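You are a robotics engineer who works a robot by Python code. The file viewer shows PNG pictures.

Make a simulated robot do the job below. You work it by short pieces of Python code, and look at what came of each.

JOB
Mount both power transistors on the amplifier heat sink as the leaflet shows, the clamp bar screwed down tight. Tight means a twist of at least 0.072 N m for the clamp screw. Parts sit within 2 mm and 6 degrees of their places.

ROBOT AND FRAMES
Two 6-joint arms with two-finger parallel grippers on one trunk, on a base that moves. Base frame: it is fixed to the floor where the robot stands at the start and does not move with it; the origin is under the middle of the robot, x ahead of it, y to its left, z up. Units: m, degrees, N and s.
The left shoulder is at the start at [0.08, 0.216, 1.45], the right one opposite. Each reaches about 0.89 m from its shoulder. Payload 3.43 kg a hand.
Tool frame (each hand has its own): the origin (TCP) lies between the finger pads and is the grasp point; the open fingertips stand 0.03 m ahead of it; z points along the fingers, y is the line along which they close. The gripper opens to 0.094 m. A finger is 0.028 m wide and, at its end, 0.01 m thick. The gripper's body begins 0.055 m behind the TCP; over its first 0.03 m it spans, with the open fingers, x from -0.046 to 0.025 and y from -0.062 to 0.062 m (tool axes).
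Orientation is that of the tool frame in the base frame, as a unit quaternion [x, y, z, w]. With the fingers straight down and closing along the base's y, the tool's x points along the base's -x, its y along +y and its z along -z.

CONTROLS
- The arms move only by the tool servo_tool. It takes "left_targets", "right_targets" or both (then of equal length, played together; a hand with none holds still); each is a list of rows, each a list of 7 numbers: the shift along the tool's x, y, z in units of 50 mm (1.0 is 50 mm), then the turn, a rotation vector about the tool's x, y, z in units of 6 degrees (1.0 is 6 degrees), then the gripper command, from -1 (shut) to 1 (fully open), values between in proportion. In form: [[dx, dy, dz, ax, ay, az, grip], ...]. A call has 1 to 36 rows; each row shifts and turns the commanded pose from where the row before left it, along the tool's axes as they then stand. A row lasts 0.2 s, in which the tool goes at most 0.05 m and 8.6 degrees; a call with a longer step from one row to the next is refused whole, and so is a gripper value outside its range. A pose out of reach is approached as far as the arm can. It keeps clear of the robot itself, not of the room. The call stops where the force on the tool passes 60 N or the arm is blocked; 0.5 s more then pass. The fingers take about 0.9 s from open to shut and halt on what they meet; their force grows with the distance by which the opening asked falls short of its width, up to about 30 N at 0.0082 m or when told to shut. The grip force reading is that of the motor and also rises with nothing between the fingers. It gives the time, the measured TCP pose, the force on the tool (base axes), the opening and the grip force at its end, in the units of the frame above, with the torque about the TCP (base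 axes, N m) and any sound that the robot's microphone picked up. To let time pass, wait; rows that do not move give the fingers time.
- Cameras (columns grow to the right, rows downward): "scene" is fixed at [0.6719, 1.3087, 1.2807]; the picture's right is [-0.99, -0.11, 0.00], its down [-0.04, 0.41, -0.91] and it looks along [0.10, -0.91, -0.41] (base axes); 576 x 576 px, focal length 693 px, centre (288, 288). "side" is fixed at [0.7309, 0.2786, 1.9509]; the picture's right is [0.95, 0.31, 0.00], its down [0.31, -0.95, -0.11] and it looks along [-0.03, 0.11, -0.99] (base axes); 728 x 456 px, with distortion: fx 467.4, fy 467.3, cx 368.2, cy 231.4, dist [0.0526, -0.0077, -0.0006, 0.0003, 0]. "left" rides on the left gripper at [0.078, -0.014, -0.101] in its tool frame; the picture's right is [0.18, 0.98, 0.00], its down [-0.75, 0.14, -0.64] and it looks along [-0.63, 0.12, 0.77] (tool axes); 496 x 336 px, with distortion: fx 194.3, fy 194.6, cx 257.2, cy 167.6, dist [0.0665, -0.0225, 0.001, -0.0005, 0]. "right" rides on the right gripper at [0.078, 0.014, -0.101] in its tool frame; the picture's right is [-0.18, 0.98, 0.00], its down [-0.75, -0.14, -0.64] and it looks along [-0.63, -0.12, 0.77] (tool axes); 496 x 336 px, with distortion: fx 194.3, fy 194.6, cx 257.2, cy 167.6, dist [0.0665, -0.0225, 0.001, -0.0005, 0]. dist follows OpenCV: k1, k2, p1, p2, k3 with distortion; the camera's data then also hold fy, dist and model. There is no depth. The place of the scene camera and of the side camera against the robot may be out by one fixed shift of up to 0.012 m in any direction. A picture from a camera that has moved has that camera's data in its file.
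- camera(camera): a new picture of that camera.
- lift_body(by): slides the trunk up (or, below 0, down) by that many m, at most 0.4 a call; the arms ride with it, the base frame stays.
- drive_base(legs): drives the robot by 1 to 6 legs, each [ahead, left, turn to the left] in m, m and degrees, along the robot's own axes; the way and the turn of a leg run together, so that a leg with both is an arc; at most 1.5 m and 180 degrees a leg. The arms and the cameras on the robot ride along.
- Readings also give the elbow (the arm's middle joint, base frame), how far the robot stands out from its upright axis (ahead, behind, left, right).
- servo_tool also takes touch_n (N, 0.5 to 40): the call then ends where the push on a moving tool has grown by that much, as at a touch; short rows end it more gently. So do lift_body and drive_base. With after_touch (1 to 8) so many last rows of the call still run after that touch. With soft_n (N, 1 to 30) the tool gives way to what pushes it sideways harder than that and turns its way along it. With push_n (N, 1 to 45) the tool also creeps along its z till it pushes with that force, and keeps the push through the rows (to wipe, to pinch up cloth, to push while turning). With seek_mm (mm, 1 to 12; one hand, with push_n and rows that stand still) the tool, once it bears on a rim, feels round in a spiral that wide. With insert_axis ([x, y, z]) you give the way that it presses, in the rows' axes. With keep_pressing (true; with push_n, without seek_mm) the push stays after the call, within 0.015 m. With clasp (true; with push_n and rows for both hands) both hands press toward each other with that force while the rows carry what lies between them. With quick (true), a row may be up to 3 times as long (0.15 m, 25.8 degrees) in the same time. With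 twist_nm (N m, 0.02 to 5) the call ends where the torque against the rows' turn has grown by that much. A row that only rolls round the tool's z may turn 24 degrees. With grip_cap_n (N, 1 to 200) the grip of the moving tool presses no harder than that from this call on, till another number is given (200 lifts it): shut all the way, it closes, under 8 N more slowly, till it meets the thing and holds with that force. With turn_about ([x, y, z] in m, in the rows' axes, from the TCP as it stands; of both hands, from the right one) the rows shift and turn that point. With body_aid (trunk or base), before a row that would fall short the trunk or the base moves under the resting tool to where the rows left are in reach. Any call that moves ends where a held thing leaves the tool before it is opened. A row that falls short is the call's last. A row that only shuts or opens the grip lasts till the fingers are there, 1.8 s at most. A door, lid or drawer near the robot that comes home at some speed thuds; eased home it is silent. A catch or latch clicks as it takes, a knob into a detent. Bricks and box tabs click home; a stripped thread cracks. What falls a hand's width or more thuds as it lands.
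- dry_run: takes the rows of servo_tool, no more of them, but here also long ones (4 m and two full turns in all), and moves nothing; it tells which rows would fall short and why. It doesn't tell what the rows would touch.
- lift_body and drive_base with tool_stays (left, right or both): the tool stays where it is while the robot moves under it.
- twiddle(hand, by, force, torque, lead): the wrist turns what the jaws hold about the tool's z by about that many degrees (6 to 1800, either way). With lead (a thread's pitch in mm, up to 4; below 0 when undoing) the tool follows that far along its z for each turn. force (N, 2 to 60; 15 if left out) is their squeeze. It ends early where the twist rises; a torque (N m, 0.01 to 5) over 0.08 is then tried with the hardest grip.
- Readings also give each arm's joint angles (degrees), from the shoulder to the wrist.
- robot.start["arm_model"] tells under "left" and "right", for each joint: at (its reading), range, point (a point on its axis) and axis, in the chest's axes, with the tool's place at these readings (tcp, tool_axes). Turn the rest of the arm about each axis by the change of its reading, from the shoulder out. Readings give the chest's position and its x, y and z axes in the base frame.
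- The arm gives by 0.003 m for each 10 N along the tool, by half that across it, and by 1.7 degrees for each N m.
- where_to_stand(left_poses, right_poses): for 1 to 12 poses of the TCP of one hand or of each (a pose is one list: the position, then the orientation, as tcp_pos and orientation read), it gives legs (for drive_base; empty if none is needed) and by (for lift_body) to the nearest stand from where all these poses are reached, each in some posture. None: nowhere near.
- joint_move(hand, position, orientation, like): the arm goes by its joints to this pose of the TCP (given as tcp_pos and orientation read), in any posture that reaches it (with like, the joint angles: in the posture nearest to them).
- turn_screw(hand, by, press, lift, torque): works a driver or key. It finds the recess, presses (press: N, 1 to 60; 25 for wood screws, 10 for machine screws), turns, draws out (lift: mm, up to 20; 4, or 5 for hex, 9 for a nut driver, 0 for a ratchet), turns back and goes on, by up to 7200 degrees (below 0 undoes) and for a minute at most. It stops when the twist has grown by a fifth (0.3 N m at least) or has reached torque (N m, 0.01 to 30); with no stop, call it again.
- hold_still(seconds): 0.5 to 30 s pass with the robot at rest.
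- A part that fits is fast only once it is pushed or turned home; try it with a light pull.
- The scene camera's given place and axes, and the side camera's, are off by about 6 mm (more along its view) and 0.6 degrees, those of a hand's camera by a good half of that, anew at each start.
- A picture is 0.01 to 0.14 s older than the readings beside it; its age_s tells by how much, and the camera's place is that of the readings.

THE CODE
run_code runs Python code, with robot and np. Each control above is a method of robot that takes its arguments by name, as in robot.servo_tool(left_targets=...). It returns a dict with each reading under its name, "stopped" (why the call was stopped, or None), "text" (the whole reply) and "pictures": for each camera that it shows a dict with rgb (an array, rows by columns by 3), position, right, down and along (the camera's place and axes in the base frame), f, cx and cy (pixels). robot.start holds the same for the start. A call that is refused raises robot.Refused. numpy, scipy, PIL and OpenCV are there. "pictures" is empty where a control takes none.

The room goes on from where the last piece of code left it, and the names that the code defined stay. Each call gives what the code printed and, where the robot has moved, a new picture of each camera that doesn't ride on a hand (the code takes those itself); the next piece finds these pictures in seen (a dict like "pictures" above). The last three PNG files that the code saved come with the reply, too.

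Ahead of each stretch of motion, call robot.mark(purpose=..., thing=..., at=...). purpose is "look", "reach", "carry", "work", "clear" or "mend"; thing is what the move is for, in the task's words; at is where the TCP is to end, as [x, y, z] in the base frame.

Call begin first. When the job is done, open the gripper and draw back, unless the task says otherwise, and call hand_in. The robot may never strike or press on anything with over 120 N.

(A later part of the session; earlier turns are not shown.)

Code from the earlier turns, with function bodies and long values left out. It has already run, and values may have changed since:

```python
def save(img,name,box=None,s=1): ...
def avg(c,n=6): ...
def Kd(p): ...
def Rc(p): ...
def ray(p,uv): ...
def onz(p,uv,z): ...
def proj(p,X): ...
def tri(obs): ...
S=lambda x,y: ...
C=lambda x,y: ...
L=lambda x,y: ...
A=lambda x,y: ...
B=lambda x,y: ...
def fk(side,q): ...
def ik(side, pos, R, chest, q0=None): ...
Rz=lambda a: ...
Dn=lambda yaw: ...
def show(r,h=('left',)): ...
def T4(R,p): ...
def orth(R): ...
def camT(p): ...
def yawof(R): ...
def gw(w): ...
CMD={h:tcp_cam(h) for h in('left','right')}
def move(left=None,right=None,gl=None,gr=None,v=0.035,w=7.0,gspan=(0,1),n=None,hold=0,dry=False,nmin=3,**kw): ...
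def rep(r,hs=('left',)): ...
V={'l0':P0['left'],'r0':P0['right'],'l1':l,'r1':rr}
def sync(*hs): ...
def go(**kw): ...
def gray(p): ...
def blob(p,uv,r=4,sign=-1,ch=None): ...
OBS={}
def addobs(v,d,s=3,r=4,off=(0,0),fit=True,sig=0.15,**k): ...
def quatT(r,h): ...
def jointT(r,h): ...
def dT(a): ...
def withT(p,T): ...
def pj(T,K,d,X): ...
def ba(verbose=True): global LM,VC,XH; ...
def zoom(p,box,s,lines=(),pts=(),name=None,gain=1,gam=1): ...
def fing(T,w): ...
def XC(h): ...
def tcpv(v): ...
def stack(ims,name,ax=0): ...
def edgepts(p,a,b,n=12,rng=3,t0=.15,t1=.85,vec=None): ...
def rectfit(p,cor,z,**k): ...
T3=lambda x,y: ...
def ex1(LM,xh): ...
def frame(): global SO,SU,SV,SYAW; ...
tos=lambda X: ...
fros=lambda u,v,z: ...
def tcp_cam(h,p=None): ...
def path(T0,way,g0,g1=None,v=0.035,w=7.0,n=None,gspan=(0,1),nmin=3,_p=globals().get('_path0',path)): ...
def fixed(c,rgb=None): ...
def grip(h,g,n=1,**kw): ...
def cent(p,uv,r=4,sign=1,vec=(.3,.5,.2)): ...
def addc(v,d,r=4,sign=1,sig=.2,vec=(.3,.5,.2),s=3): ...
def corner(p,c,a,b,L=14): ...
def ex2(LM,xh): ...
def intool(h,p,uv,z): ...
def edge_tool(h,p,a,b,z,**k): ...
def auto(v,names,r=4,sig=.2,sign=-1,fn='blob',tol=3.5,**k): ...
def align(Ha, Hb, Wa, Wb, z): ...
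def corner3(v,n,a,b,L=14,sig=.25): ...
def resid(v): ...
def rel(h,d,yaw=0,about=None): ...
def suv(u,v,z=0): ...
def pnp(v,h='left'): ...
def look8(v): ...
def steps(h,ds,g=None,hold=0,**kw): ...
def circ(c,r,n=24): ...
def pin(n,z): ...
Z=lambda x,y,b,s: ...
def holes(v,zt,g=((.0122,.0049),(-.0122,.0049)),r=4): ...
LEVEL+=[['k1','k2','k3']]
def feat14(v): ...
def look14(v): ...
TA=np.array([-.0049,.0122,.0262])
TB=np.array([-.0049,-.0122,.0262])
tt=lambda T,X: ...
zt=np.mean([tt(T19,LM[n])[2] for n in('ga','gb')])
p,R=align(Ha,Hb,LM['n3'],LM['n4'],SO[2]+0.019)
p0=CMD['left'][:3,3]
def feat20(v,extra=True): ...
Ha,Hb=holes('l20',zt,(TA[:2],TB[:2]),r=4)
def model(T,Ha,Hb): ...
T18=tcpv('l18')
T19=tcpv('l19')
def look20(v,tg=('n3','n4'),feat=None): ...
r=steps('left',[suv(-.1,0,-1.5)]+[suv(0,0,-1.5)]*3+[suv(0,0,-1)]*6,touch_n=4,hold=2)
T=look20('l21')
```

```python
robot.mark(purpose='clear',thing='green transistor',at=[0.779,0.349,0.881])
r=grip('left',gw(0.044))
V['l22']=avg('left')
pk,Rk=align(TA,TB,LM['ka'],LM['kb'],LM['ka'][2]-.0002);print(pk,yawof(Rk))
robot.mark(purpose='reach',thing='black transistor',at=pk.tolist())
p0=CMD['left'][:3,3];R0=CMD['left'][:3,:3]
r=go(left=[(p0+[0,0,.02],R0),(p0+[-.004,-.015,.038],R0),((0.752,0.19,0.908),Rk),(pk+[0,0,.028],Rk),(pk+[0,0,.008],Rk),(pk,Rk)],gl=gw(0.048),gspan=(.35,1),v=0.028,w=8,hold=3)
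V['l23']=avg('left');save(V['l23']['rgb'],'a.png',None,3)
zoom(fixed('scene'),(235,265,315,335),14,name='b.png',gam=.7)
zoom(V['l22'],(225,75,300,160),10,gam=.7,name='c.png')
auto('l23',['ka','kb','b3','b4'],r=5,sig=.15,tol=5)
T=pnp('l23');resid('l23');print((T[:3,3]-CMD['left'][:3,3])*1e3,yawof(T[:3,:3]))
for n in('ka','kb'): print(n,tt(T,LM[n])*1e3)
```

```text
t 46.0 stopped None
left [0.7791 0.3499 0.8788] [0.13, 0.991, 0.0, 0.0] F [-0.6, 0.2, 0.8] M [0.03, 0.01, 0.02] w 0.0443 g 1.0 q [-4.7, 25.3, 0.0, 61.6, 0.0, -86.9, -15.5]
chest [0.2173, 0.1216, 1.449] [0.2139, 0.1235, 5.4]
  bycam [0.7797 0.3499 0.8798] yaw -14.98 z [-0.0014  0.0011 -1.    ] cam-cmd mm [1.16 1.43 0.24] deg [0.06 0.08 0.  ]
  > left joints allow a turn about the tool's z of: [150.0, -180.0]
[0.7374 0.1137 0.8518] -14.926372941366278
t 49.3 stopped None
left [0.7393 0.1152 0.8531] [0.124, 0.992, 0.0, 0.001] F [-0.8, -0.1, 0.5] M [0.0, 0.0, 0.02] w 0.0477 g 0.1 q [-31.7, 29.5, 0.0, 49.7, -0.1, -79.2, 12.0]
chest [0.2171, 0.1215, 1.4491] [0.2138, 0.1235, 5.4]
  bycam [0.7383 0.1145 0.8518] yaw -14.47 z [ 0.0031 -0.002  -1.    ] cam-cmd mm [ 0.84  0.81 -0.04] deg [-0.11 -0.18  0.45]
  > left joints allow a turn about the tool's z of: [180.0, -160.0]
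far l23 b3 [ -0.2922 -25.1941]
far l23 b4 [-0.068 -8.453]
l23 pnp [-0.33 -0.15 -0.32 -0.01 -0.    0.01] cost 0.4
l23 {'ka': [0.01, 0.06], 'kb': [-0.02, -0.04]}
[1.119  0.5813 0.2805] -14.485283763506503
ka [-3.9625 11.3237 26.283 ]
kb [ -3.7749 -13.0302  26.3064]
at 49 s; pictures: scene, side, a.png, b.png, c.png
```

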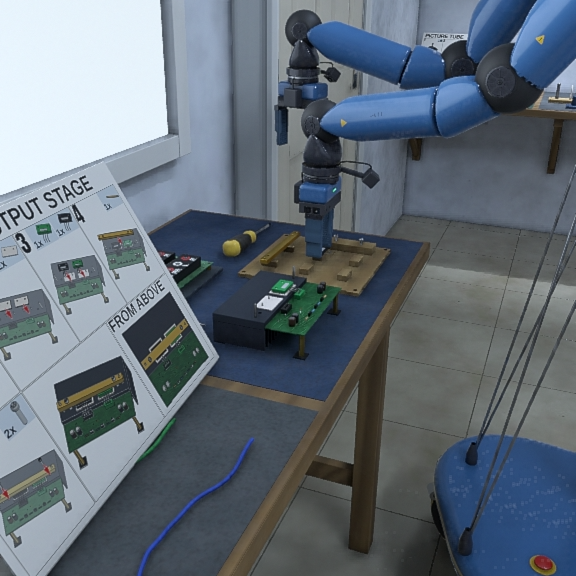

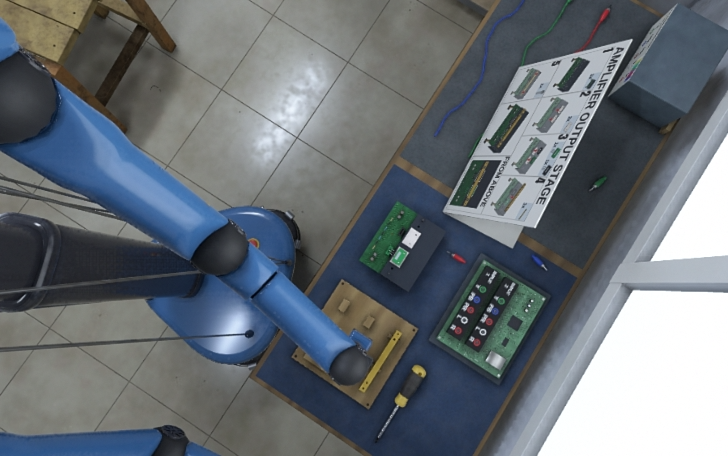

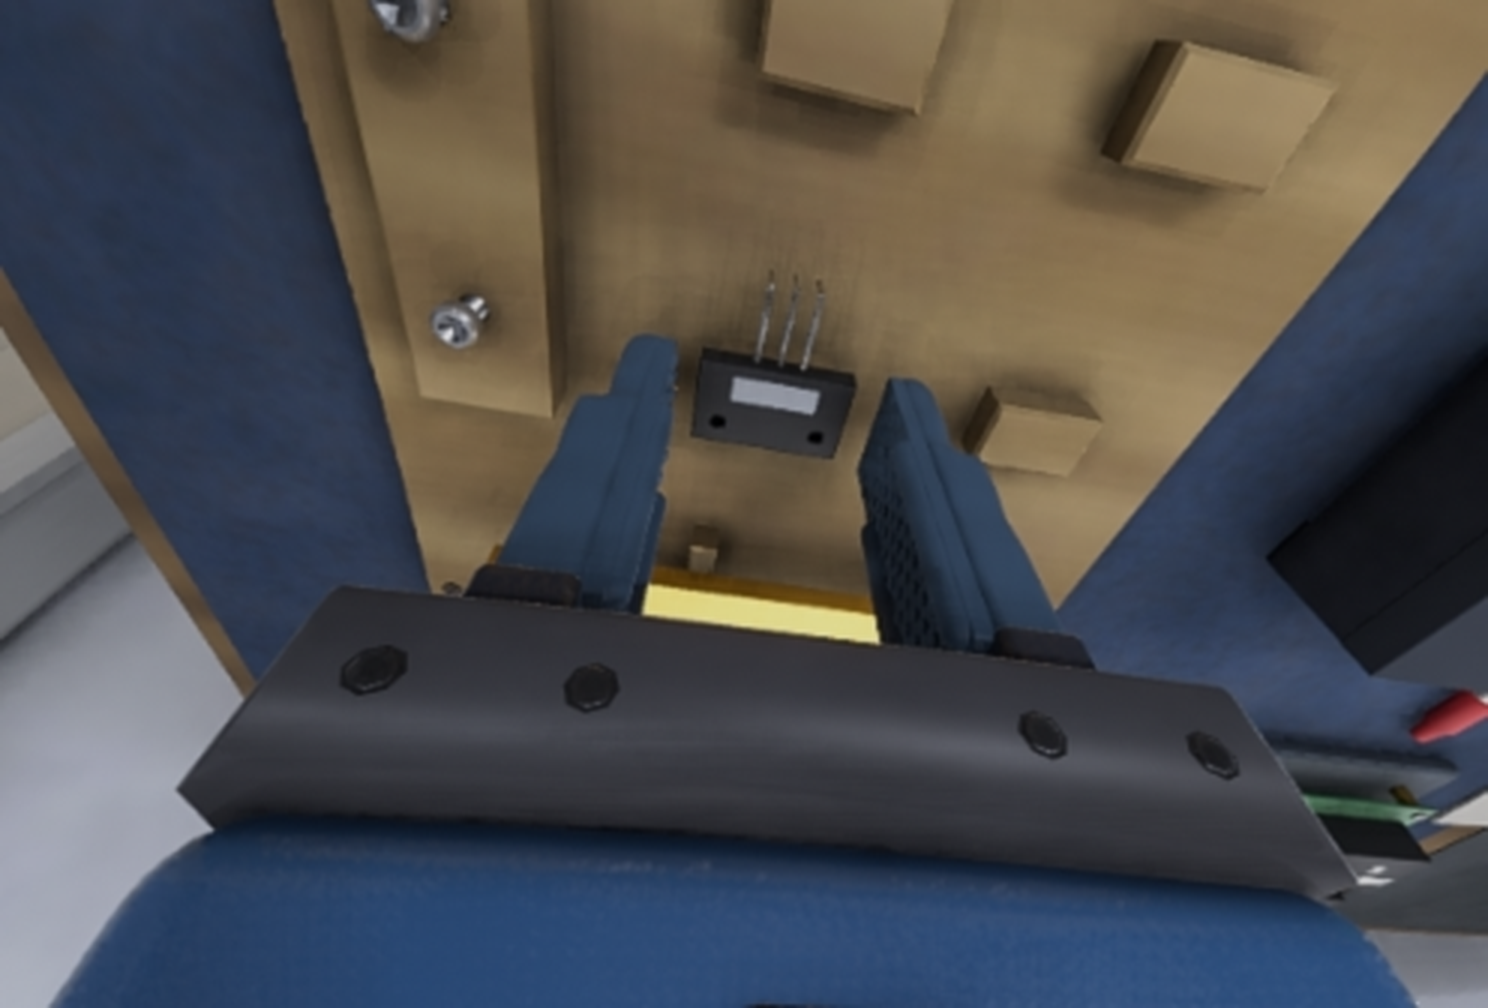

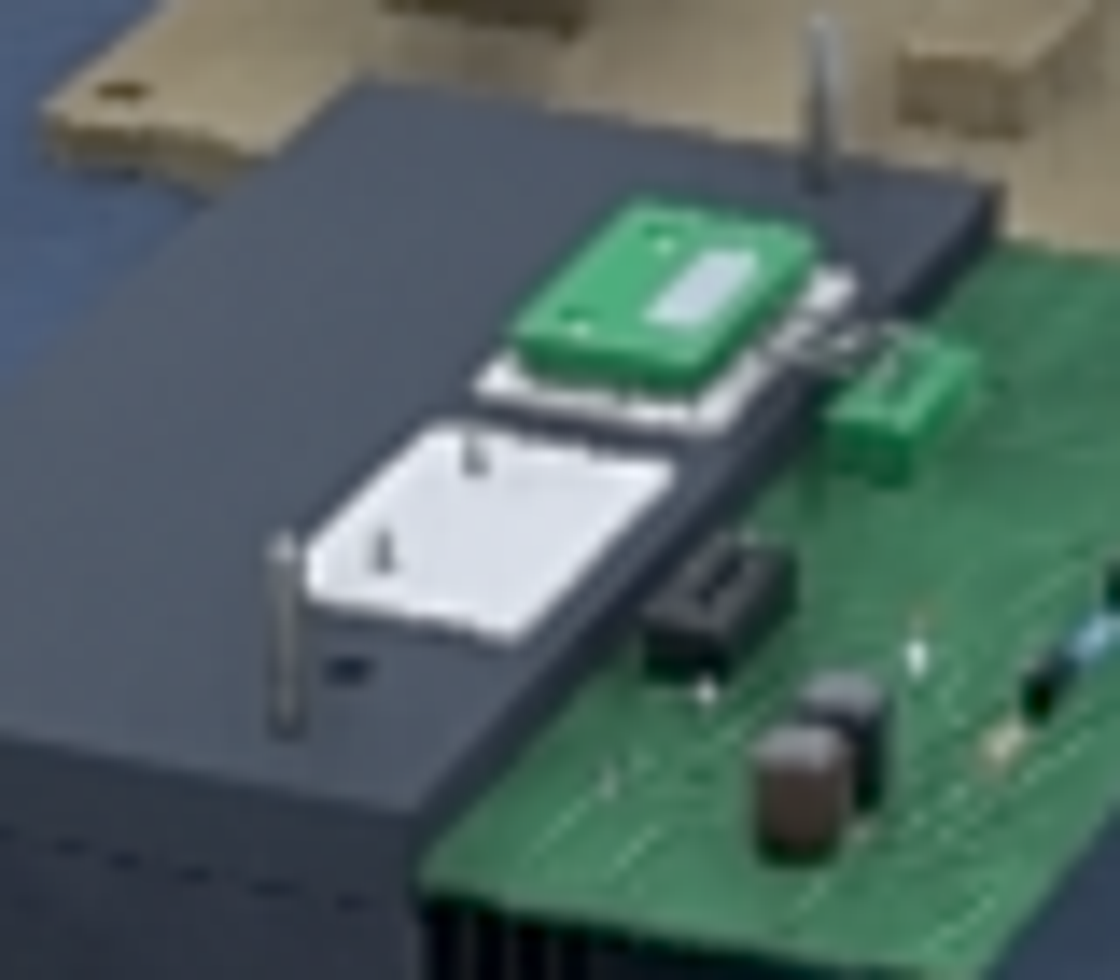

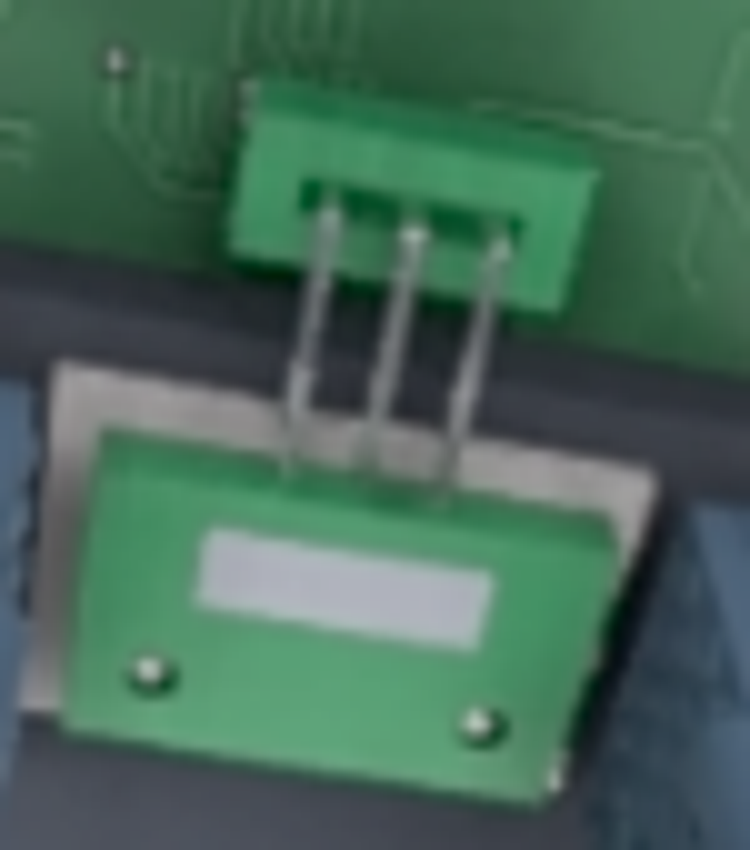

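```python
r=grip('left',-1,grip_cap_n=20)
V['l24']=avg('left')
def cornerw(v,n,xy,z,da,db,L=9,sig=.25):
    q=VC[v] if v in VC else withT(V[v],tcp_cam('left',V[v])@XC('left'))
    X=onz(q,T3(*xy),z);f=lambda X:(proj(q,X)[0]+.5)*3-.5
    OBS[v,n]=(corner(V[v],xy,f(X+da*.005),f(X+db*.005),L),sig)
zp=.820
for v in('l23','l24'):
    cornerw(v,'q1a',(1267,190),zp,-SU,-SV);cornerw(v,'q1b',(1122,165),zp,-SU,SV);cornerw(v,'q1c',(1336,88),zp,SU,-SV)
    cornerw(v,'q2a',(918,112),zp,-SU,-SV);cornerw(v,'h1',(551,417),.824,-SU,-SV);cornerw(v,'qg',(1067,476),zp,-SU,-SV)
for v in('l18',):
    cornerw(v,'q1a',(918,123),zp,-SU,-SV);cornerw(v,'q2a',(523,35),zp,-SU,-SV);cornerw(v,'h1',(246,378),.824,-SU,-SV)
cornerw('l12','q1a',(877,153),zp,-SU,SV) if False else None
cornerw('l20','qg',(232,332),zp,-SU,-SV);cornerw('l20','q1a',(111,30),zp,-SU,-SV,L=7)
for k in[('l23','q1b'),('l24','q1b'),('l23','q1c'),('l24','q1c')]: OBS.pop(k)
LEVEL+=[['q1a','q2a','qg']]
ba(False);frame();resid('l23');resid('l24');resid('l18')
for n in('q1a','q2a','qg','h1'): print(n,LM[n])
T=tcpv('l24')
for n in('ka','kb'): print(n,tt(tcpv('l23'),LM[n])*1e3,tt(T,LM[n])*1e3)
zt=np.mean([tt(T,LM[n])[2] for n in('ka','kb')])
Ha,Hb=holes('l24',zt,(TA[:2]+[.001,0],TB[:2]+[.001,0]),r=4)
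```

```text
t 50.8 stopped None
left [0.7394 0.1152 0.8528] [0.124, 0.992, 0.0, 0.0] F [-0.1, 0.9, -0.2] M [-0.03, -0.03, 0.0] w 0.0359 g 17.5 q [-31.7, 29.7, 0.0, 49.4, 0.0, -79.1, 12.0]
chest [0.2173, 0.1215, 1.4491] [0.2138, 0.1235, 5.4]
  bycam [0.7385 0.1145 0.8514] yaw -14.48 z [ 0.0013 -0.0014 -1.    ] cam-cmd mm [ 1.06  0.86 -0.39] deg [-0.08 -0.07  0.45]
  > left joints allow a turn about the tool's z of: [180.0, -160.0]
corner far [-1.2785  1.8009]
corner far [-0.9229  1.4469]
corner far [ 0.0035 -1.9812]
cost 95.16760476571518 XH {'l': array([-0.41  , -0.1542,  8.2466, -0.0436,  0.0239,  0.1266]), 'r': array([-0.6673,  2.0418,  0.1247,  0.0333,  0.1595,  0.2204])} sig [0.1996 0.3752 0.4127 0.0593 0.05   0.057  1.1447 1.5055 1.0381 0.2482 0.1574 0.1173]
l23 {'ka': [0.07, -0.01], 'kb': [0.02, -0.07], 'q1a': [0.11, 0.12], 'q2a': [-0.18, -0.11], 'h1': [0.04, 0.1], 'qg': [-0.25, 0.2]}
l24 {'q1a': [-0.0, 0.19], 'q2a': [-0.09, -0.09], 'h1': [-0.04, -0.06], 'qg': [0.16, 0.0]}
l18 {'ga': [-0.08, -0.08], 'gb': [0.06, -0.01], 'ka': [-0.08, 0.02], 'kb': [-0.03, 0.04], 'b1': [0.12, -0.01], 'b2': [-0.05, -0.0], 'b3': [-0.08, -0.02], 'b4': [0.02, -0.01], 'holeR': [0.09, -0.23], 'q1a': [-0.03, 0.15], 'q2a': [0.27, 0.08], 'h1': [0.0, -0.03]}
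q1a [0.7001 0.2116 0.8183]
q2a [0.6819 0.1446 0.8184]
qg [0.768  0.192  0.8184]
h1 [0.7382 0.0596 0.8213]
ka [-3.8103 11.2096 25.9253] [-3.6803 11.2101 25.895 ]
kb [ -3.6264 -13.0849  25.914 ] [ -3.4903 -13.0844  25.881 ]
holes [[-3.36, 12.53, 25.89], [-3.6, -12.02, 25.89]] 24.55
at 51 s; pictures: scene, side
```

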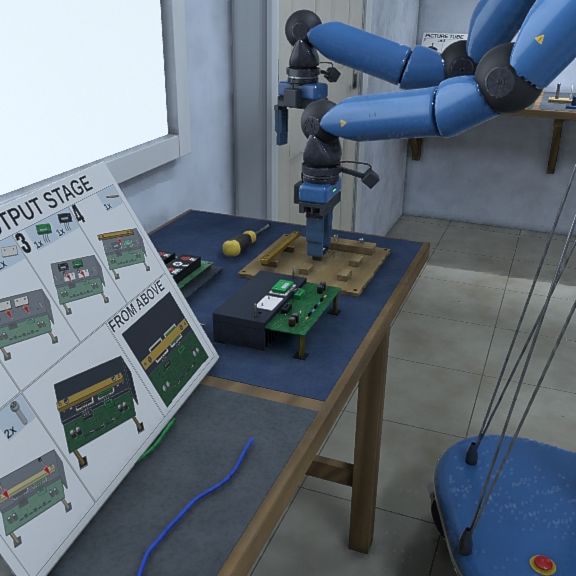

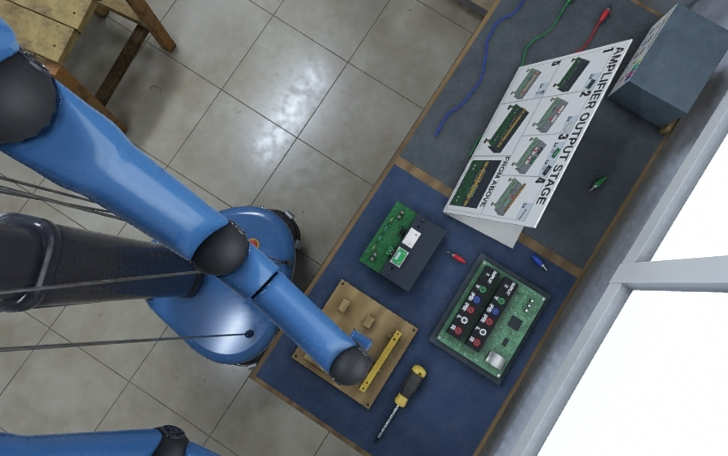

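```python
p,R=align(Ha,Hb,LM['n1'],LM['n2'],SO[2]+0.019)
CMD['left']=T4(Rz(0.3)@CMD['left'][:3,:3],CMD['left'][:3,3]+[.0005,.0003,-.0003])
robot.mark(purpose='carry',thing='black transistor',at=p.tolist())
p0=CMD['left'][:3,3]
r=go(left=[(p0+[0,0.001,.03],CMD['left'][:3,:3]),((0.752,0.19,0.918),R),((0.785,0.365,0.922),R),(p+[0,0,.012],R),(p+[0,0,.004],R),(p,R)],v=0.028,hold=3)
V['l25']=avg('left',8);save(V['l25']['rgb'],'a.png',None,3)
```

```text
t 54.5 stopped None
left [0.795  0.4008 0.8911] [0.134, 0.991, -0.001, -0.002] F [0.1, 0.1, -0.1] M [-0.03, 0.04, 0.02] w 0.0359 g 17.2 q [1.0, 28.8, 0.0, 58.0, 0.1, -87.0, -21.9]
chest [0.2171, 0.1217, 1.4491] [0.2138, 0.1235, 5.4]
  bycam [0.7932 0.4022 0.8916] yaw -15.65 z [-0.0032 -0.0042 -1.    ] cam-cmd mm [-0.57  1.99  0.06] deg [-0.24  0.18  0.15]
  > left joints allow a turn about the tool's z of: [150.0, -190.0]
at 55 s; pictures: scene, side, a.png
```

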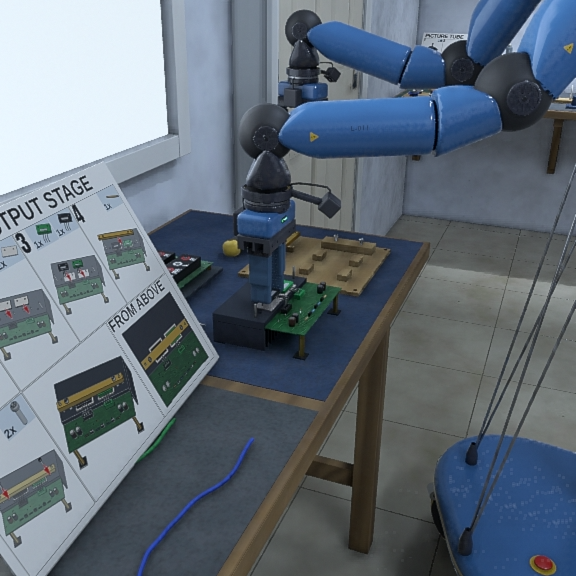

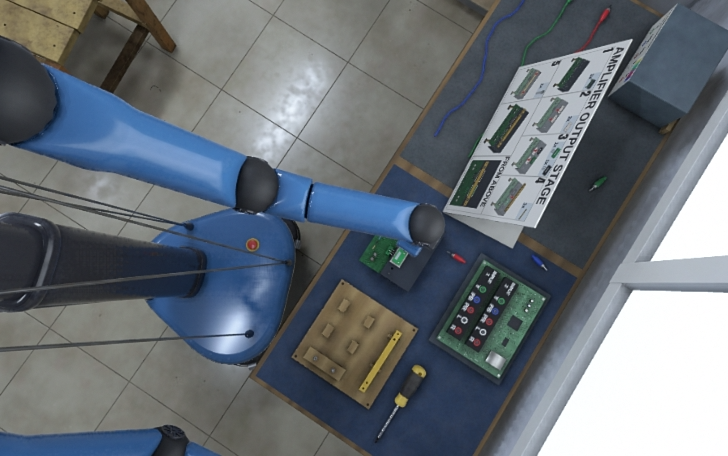

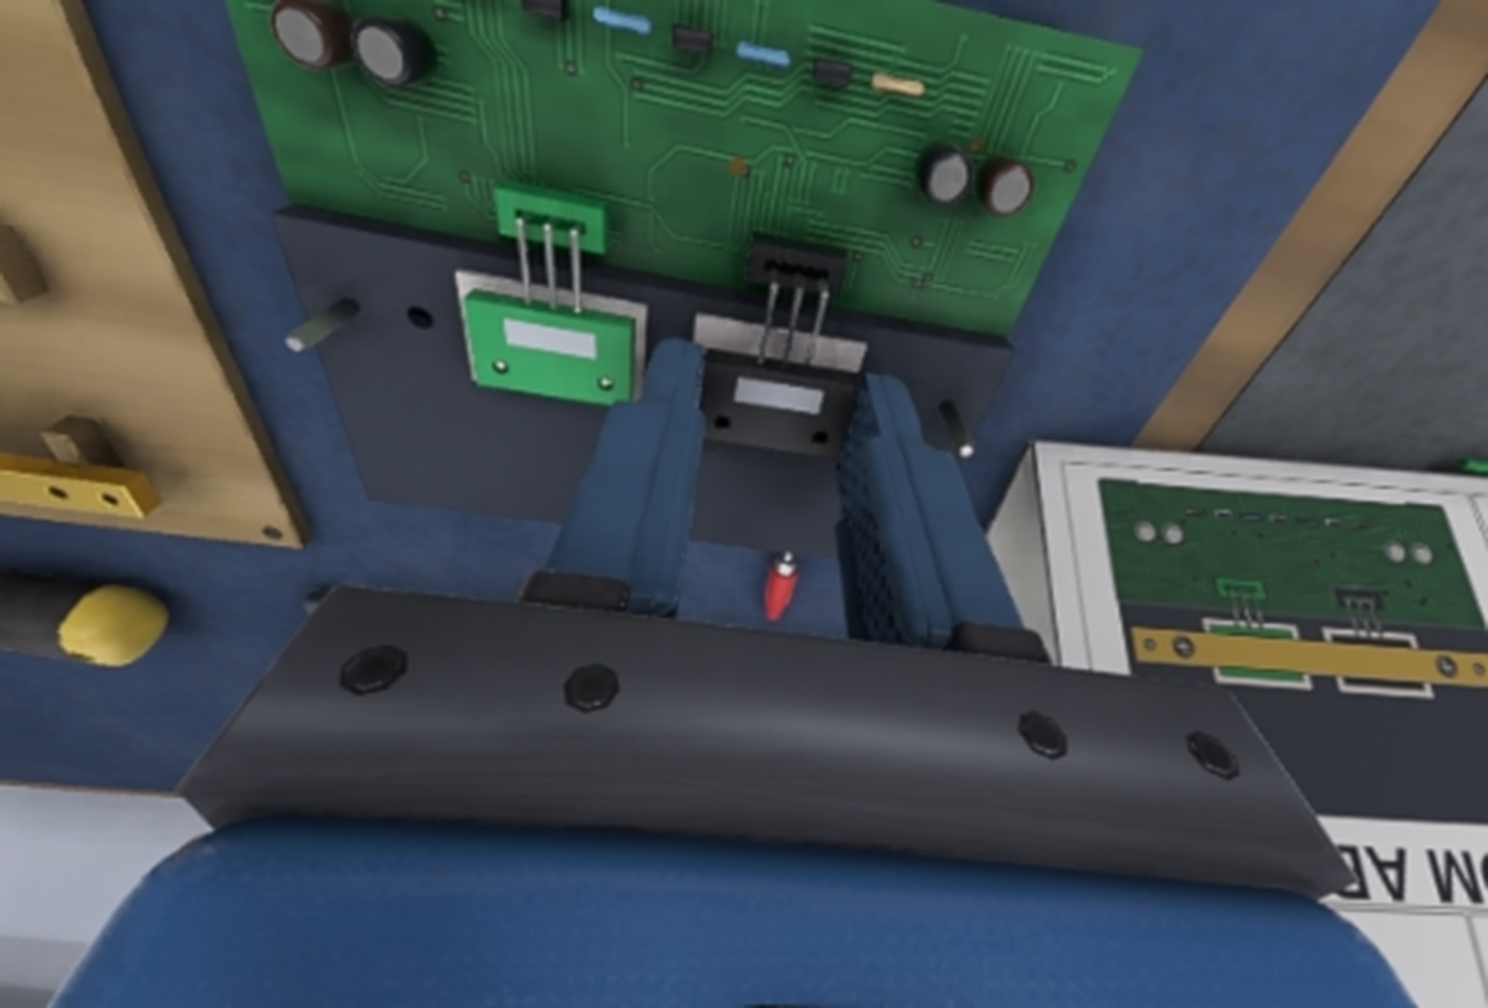

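```python
def feat25(v):
    auto(v,['holeR'],r=7,sig=.15);auto(v,['b1','b2'],r=5,sig=.2);auto(v,['t2'],r=5,sig=.3)
    auto(v,['r2','r3','r1'],r=12,sign=1,fn='cent',vec=(.5,0,.5),sig=.35)
    auto(v,['cu'],r=5,sign=1,fn='cent',vec=(1,-.6,0),sig=.2)
    corner3(v,'pcbNL',-SV*.01,SU*.01,sig=.2)
feat25('l25');pnp('l25');feat25('l25')
addobs('l25',dict(gR=(294,344),gL=(966,451)),fit=False,sig=.3)
ba(False);frame();resid('l25')
T=tcpv('l25');Ha,Hb=holes('l25',zt,(Ha[:2],Hb[:2]),r=4)
for H_,n in((Ha,'n1'),(Hb,'n2')): print(tos(T[:3,:3]@H_+T[:3,3]),tos(LM[n]))
print(tos(LM['gL']),tos(LM['gR']),T[:3,2])
stack([zoom(VC['l25'],(225,75,300,160),10,model(T,Ha,Hb),[LM['sB']],gam=.6),zoom(VC['l25'],(145,55,220,140),10,gam=.7)],'a.png',1)
```

```text
corner far [ 1.557 -0.915]
l25 pnp [-0.6  -1.37  0.14 -0.31  0.09 -0.03] cost 16.0
corner far [ 1.7136 -0.0388]
cost 107.38725332735171 XH {'l': array([-0.4956, -0.1686,  8.2387, -0.0347,  0.0362,  0.1194]), 'r': array([-0.6833,  2.0786,  0.0892,  0.0364,  0.1652,  0.2149])} sig [0.1915 0.3727 0.4112 0.0585 0.049  0.0558 1.1435 1.5047 1.0372 0.248  0.1572 0.117 ]
l25 {'holeR': [-0.15, 0.17], 'b1': [-0.06, -0.05], 'b2': [0.1, -0.04], 't2': [0.17, 0.0], 'r2': [0.29, 0.07], 'r3': [0.07, 0.01], 'r1': [-0.33, -0.03], 'cu': [-0.08, 0.03], 'pcbNL': [0.06, 0.06], 'gR': [0.12, -0.41], 'gL': [0.05, -0.59]}
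holes [[-3.45, 12.38, 25.89], [-3.58, -12.21, 25.89]] 24.59
[ 4.4522 39.4432 17.7661] [ 4.8734 39.1234  4.3885]
[ 4.4115 14.8538 17.8611] [ 4.8614 14.7859  4.3959]
[ 0.0141 74.2025 20.6613] [  0.019  -74.1857  20.6509] [-0.0031 -0.0031 -1.    ]
at 55 s; pictures: a.png
```

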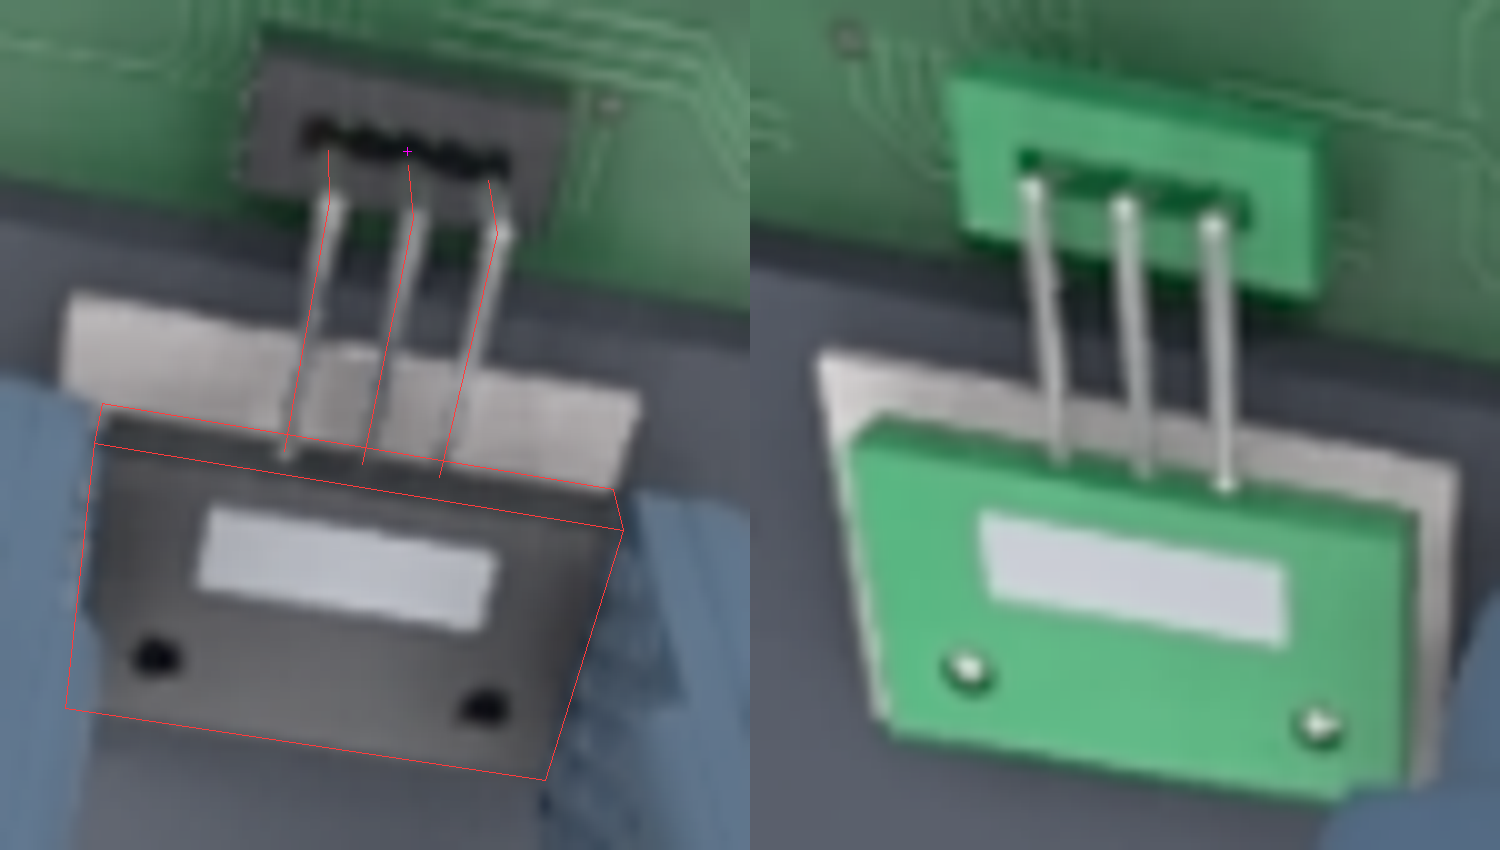

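```python
r=steps('left',[suv(.25,-.2,-1.5)]+[suv(0,0,-1.5)]*3+[suv(0,0,-1)]*5,touch_n=4,hold=2)
T=look20('l26',('n1','n2'),feat25)
stack([zoom(VC['l26'],(225,75,300,160),10,model(T,Ha,Hb),gam=.6),zoom(VC['l26'],(225,75,300,160),10,gam=.6)],'a.png',1)
```

```text
t 56.3 stopped stopped in row 7 (left hand): the force on the tool changed by as much as was asked; the commanded pose now lies on the row's line, as far along as the tool got
left [0.7955 0.4    0.887 ] [0.136, 0.991, -0.001, -0.001] F [-0.8, 0.3, 1.6] M [0.05, 0.0, 0.01] w 0.0359 g 17.3 q [0.9, 29.1, 0.0, 56.7, 0.0, -85.9, -22.0]
chest [0.2169, 0.1215, 1.449] [0.2138, 0.1235, 5.4]
  bycam [0.7935 0.4008 0.8859] yaw -15.81 z [-0.0025 -0.0008 -1.    ] cam-cmd mm [-0.5   0.77  5.39] deg [-0.05  0.14 -0.01]
  > left joints allow a turn about the tool's z of: [150.0, -190.0]
  > stopped in row 7 (left hand): the force on the tool changed by as much as was asked; the commanded pose now lies on the row's line, as far along as the tool got
corner far [ 1.8177 -1.1064]
l26 pnp [-1.04 -0.51 -0.23  0.04  0.02 -0.01] cost 12.1
l26 pnp [-1.15 -0.56  0.08  0.08 -0.02  0.01] cost 4.1
l26 {'holeR': [0.03, 0.13], 'b1': [-0.13, -0.14], 'b2': [-0.03, -0.06], 't2': [0.12, -0.0], 'r2': [0.36, 0.13], 'r3': [-0.0, 0.12], 'r1': [-0.02, -0.1], 'cu': [-0.01, 0.1], 'pcbNL': [-0.11, -0.19]}
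holes [[-3.44, 12.35, 25.89], [-3.59, -12.17, 25.89]] 24.52
[ 5.7094 38.7671 13.2938] [ 4.8734 39.1234  4.3885]
[ 5.5688 14.1779 13.3619] [ 4.8614 14.7859  4.3959]
at 56 s; pictures: scene, side, a.png
```

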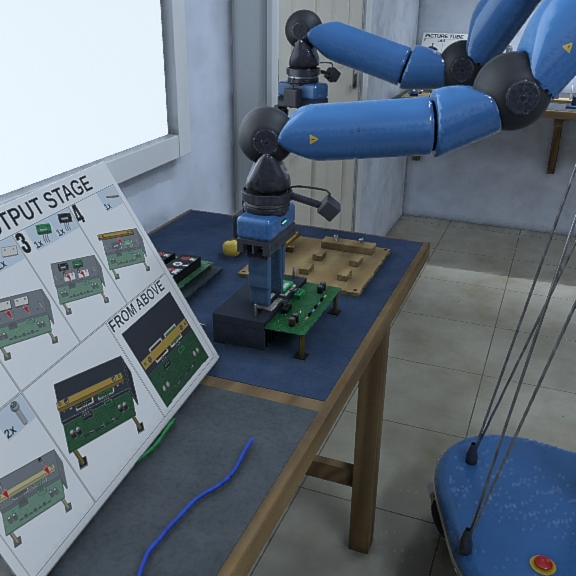

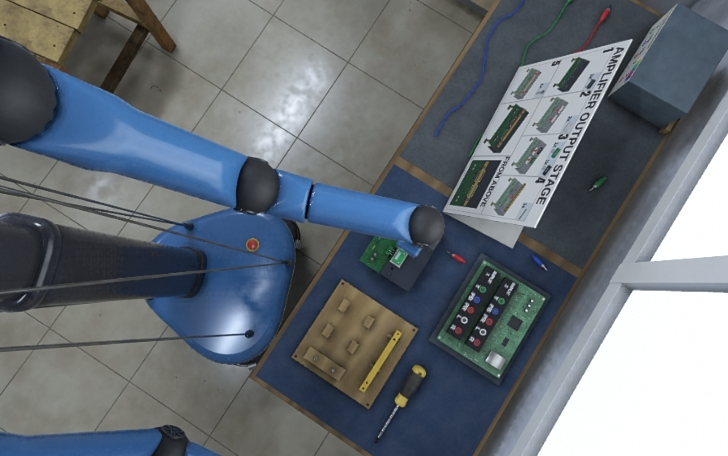

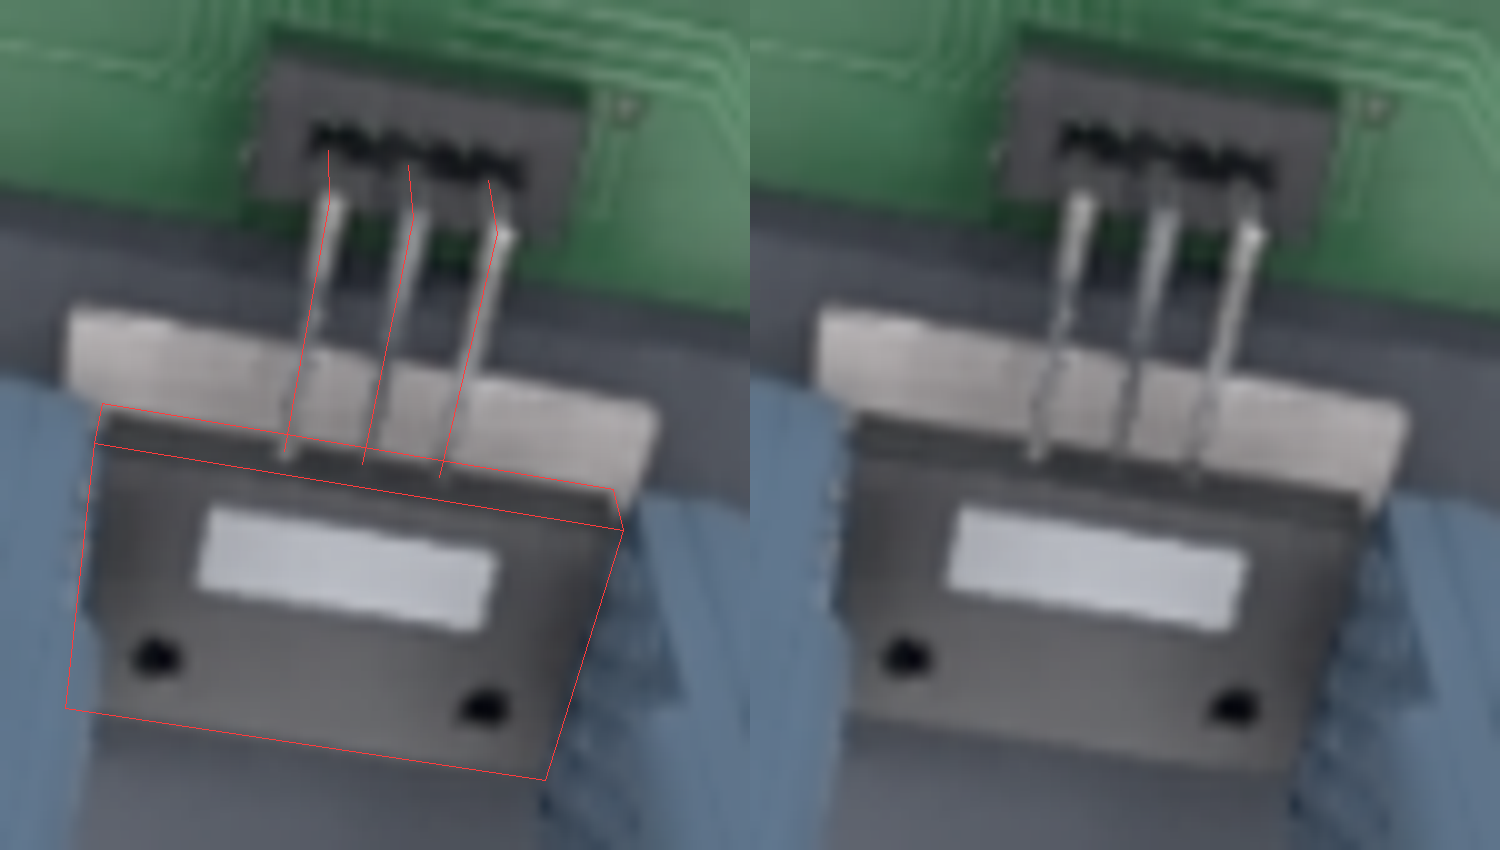

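```python
CMD['left']=T4(CMD['left'][:3,:3],T[:3,3])
r=go(left=rel('left',suv(-.65,.45,0),yaw=0.2),n=1,hold=2)
T=look20('l27',('n1','n2'),feat25)
```

```text
t 57.0 stopped None
left [0.7956 0.4    0.887 ] [0.136, 0.991, -0.001, -0.001] F [-0.8, -0.1, 1.1] M [0.0, 0.06, 0.03] w 0.0359 g 17.6 q [0.9, 29.1, 0.0, 56.7, 0.0, -85.9, -22.0]
chest [0.2169, 0.1215, 1.4491] [0.2138, 0.1235, 5.4]
  bycam [0.7935 0.4009 0.8859] yaw -15.81 z [-0.0026 -0.0007 -1.    ] cam-cmd mm [-0.46  0.35  0.07] deg [-0.04  0.15 -0.21]
  > left joints allow a turn about the tool's z of: [150.0, -190.0]
corner far [ 1.9616 -1.0735]
l27 pnp [-1.09 -0.6  -0.26  0.03  0.03 -0.02] cost 12.9
l27 pnp [-1.2  -0.65  0.11  0.08 -0.02  0.01] cost 4.3
l27 {'holeR': [0.0, 0.13], 'b1': [-0.07, -0.13], 'b2': [-0.06, -0.06], 't2': [0.06, -0.01], 'r2': [0.37, 0.13], 'r3': [0.03, 0.11], 'r1': [0.01, -0.09], 'cu': [0.02, 0.11], 'pcbNL': [-0.13, -0.21]}
holes [[-3.45, 12.37, 25.89], [-3.6, -12.18, 25.89]] 24.55
[ 5.7165 38.7755 13.259 ] [ 4.8734 39.1234  4.3885]
[ 5.5781 14.1864 13.3274] [ 4.8614 14.7859  4.3959]
at 57 s; pictures: scene, side
```

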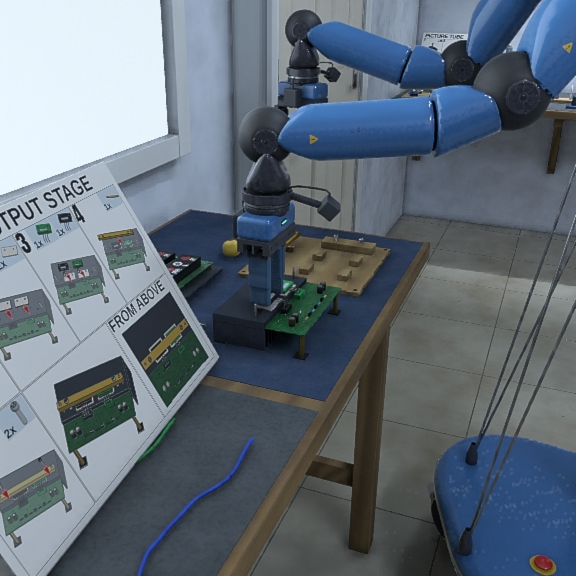

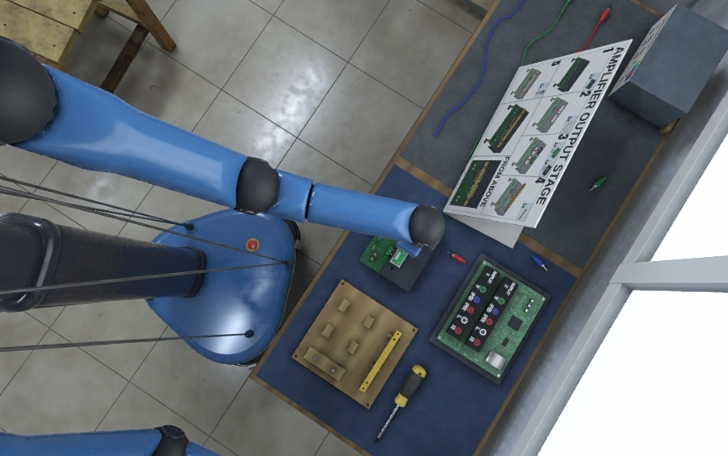

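```python
r=steps('left',[suv(-.35,.2,0),suv(0,0,-.5),suv(0,0,-.7)]+[suv(0,0,-1)]*5,touch_n=5,hold=2)
T=look20('l28',('n1','n2'),feat25)
stack([zoom(VC['l28'],(225,75,300,160),10,model(T,Ha,Hb),gam=.6),zoom(VC['l28'],(225,75,300,160),10,gam=.6)],'a.png',1)
```

```text
t 59.2 stopped None
left [0.7934 0.4016 0.8812] [0.137, 0.991, 0.001, 0.0] F [-1.5, 0.3, 3.3] M [0.03, -0.01, 0.02] w 0.0359 g 17.3 q [1.0, 29.0, 0.0, 55.8, 0.0, -84.9, -22.0]
chest [0.2168, 0.1214, 1.4491] [0.2138, 0.1235, 5.4]
  bycam [0.7935 0.4012 0.8809] yaw -15.77 z [ 0.0006 -0.0008 -1.    ] cam-cmd mm [-0.15  0.42  1.32] deg [-0.04 -0.03 -0.17]
  > left joints allow a turn about the tool's z of: [150.0, -190.0]
corner far [1.5608 0.1836]
l28 pnp [-0.05 -0.7   0.21  0.03  0.03  0.05] cost 3.5
l28 pnp [-0.05 -0.71  0.25  0.04  0.03  0.05] cost 4.1
l28 {'holeR': [-0.07, 0.14], 'b1': [0.0, -0.13], 'b2': [-0.05, -0.06], 't2': [0.11, -0.06], 'r2': [0.48, 0.21], 'r3': [-0.08, -0.18], 'r1': [0.34, -0.04], 'cu': [0.06, 0.08], 'pcbNL': [-0.2, -0.14]}
holes [[24.02, 19.54, 25.89], [6.81, -13.76, 25.89]] 37.49
[ 4.5567 39.1155  8.1867] [ 4.8734 39.1234  4.3885]
[ 4.4179 14.5263  8.2168] [ 4.8614 14.7859  4.3959]
at 59 s; pictures: scene, side, a.png
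```

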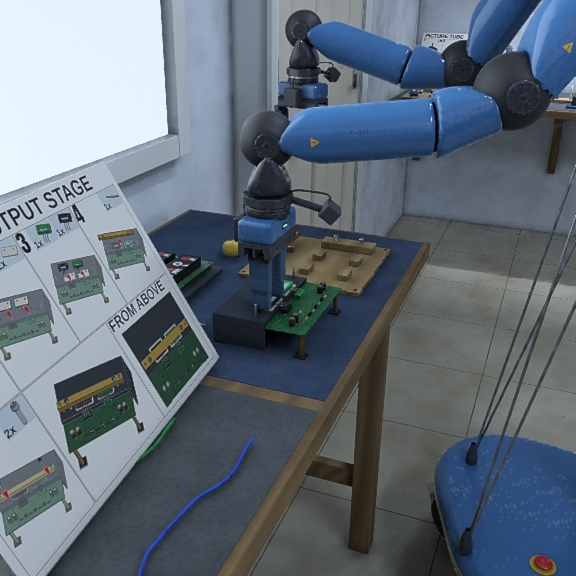

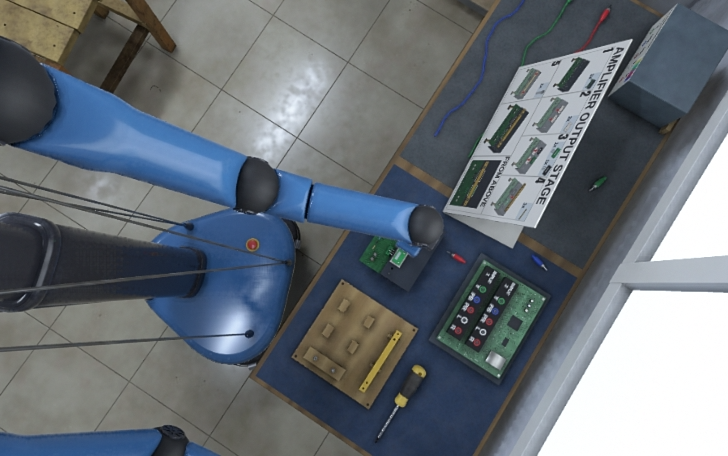

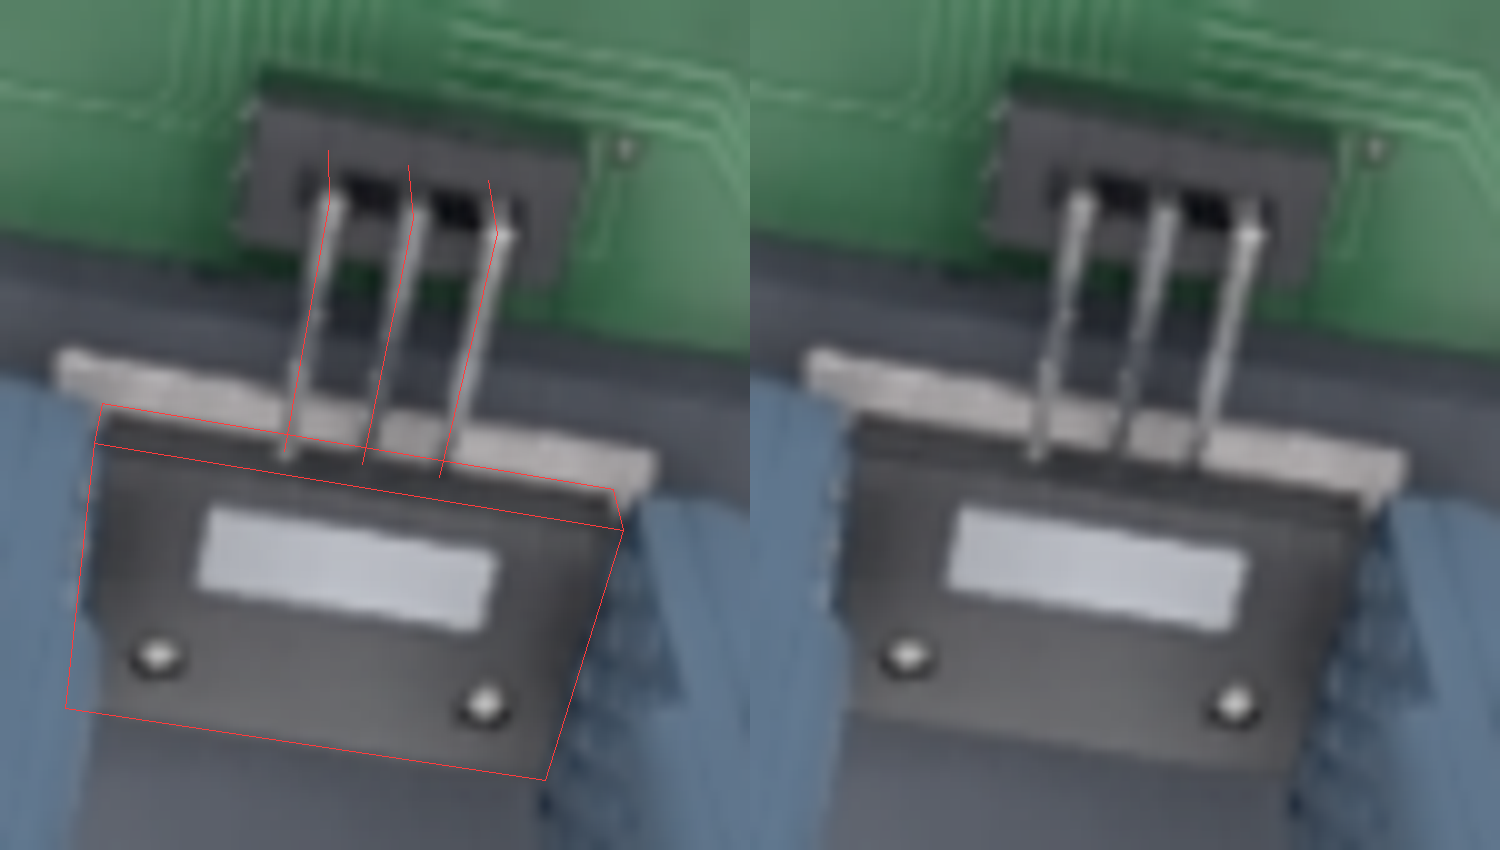

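```python
robot.mark(purpose='clear',thing='black transistor',at=[0.7935,0.401,0.881])
r=grip('left',gw(0.043))
V['l29']=avg('left')
zb=LM['b1'][2];bc=(LM['b1']+LM['b2']+LM['b3']+LM['b4'])/4;bd=LM['b1']-LM['b4'];bd/=np.linalg.norm(bd);bu=np.cross(bd,[0,0,1])
tob=lambda X:np.round(np.array([(X-bc)@bu,(X-bc)@bd,X[2]-zb])*1e3,1)
for xy in((226,541),(240,576),(805,603),(801,634)): print(tob(onz(VC['l18'],T3(*xy),zb)))
for h_ in(6,7,8,9,10): print(h_,tob(onz(VC['l18'],T3(244,523),zb-h_/1e3)),tob(onz(VC['l18'],T3(804,590),zb-h_/1e3)))
for xy in((458,519),(489,522),(731,555),(756,557)): print('sup',tob(onz(VC['l18'],T3(*xy),zb-.009)))
BA_=np.array([.069,0,.0238]);BB_=np.array([-.0794,0,.0238])
pb,Rb=align(BA_,BB_,LM['b1'],LM['b4'],zb);print(pb,yawof(Rb))
for zc in(1.37,1.38,1.39): print(zc,ik('left',pb,Rb,np.array([.217,.1215,zc,5.35])))
print(ik('left',pb+[0,0,.1],Rb,np.array([.217,.1215,1.449,5.35])))
stack([zoom(V['l29'],(225,75,300,160),8,gam=.6),zoom(V['l18'],(65,160,185,205),9,gam=.8)],'a.png',1)
```

```text
t 60.0 stopped None
left [0.7947 0.4018 0.8788] [0.137, 0.991, 0.001, 0.0] F [0.8, 0.7, -0.8] M [-0.02, 0.05, -0.02] w 0.043 g 0.0 q [0.9, 29.0, 0.0, 55.6, 0.0, -84.6, -22.0]
chest [0.2169, 0.1209, 1.4499] [0.2139, 0.1235, 5.4]
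  bycam [0.7942 0.4006 0.8794] yaw -15.81 z [-0.0012  0.0005 -1.    ] cam-cmd mm [ 0.57 -0.21 -0.23] deg [ 0.03  0.07 -0.21]
  > left joints allow a turn about the tool's z of: [150.0, -190.0]
[ -6.8 -80.    0. ]
[  7.5 -81.4   0. ]
[-9.7 79.8  0. ]
[ 5.5 82.   0. ]
6 [ -8.1 -79.   -6. ] [-8.9 79.9 -6. ]
7 [ -7.  -79.9  -7. ] [-7.8 80.2 -7. ]
8 [ -5.9 -80.9  -8. ] [-6.7 80.5 -8. ]
9 [ -4.8 -81.9  -9. ] [-5.6 80.8 -9. ]
10 [ -3.7 -82.9 -10. ] [ -4.5  81.1 -10. ]
sup [-17.2 -24.1  -9. ]
sup [-17.6 -15.7  -9. ]
sup [-17.1  55.   -9. ]
sup [-17.7  62.8  -9. ]
[0.8106 0.1099 0.8515] -105.83951853133594
1.37 (array([-28.9706,  42.3509,   0.    ,  41.4775,   0.0134, -83.8407, -82.2204]), np.float64(4.2069850241552865e-13))
1.38 (array([-28.9708,  43.1878,   0.    ,  38.0549,   0.0135, -81.255 , -82.2208]), np.float64(3.789332725565406e-13))
1.39 (array([-28.971 ,  44.3302,   0.    ,  34.004 ,   0.0136, -78.3465, -82.2213]), np.float64(2.286178471599722e-13))
(array([-28.9701,  41.2216,   0.    ,  47.4011,   0.0133, -88.635 , -82.2197]), np.float64(2.743574710413829e-13))
at 60 s; pictures: scene, side, a.png
```

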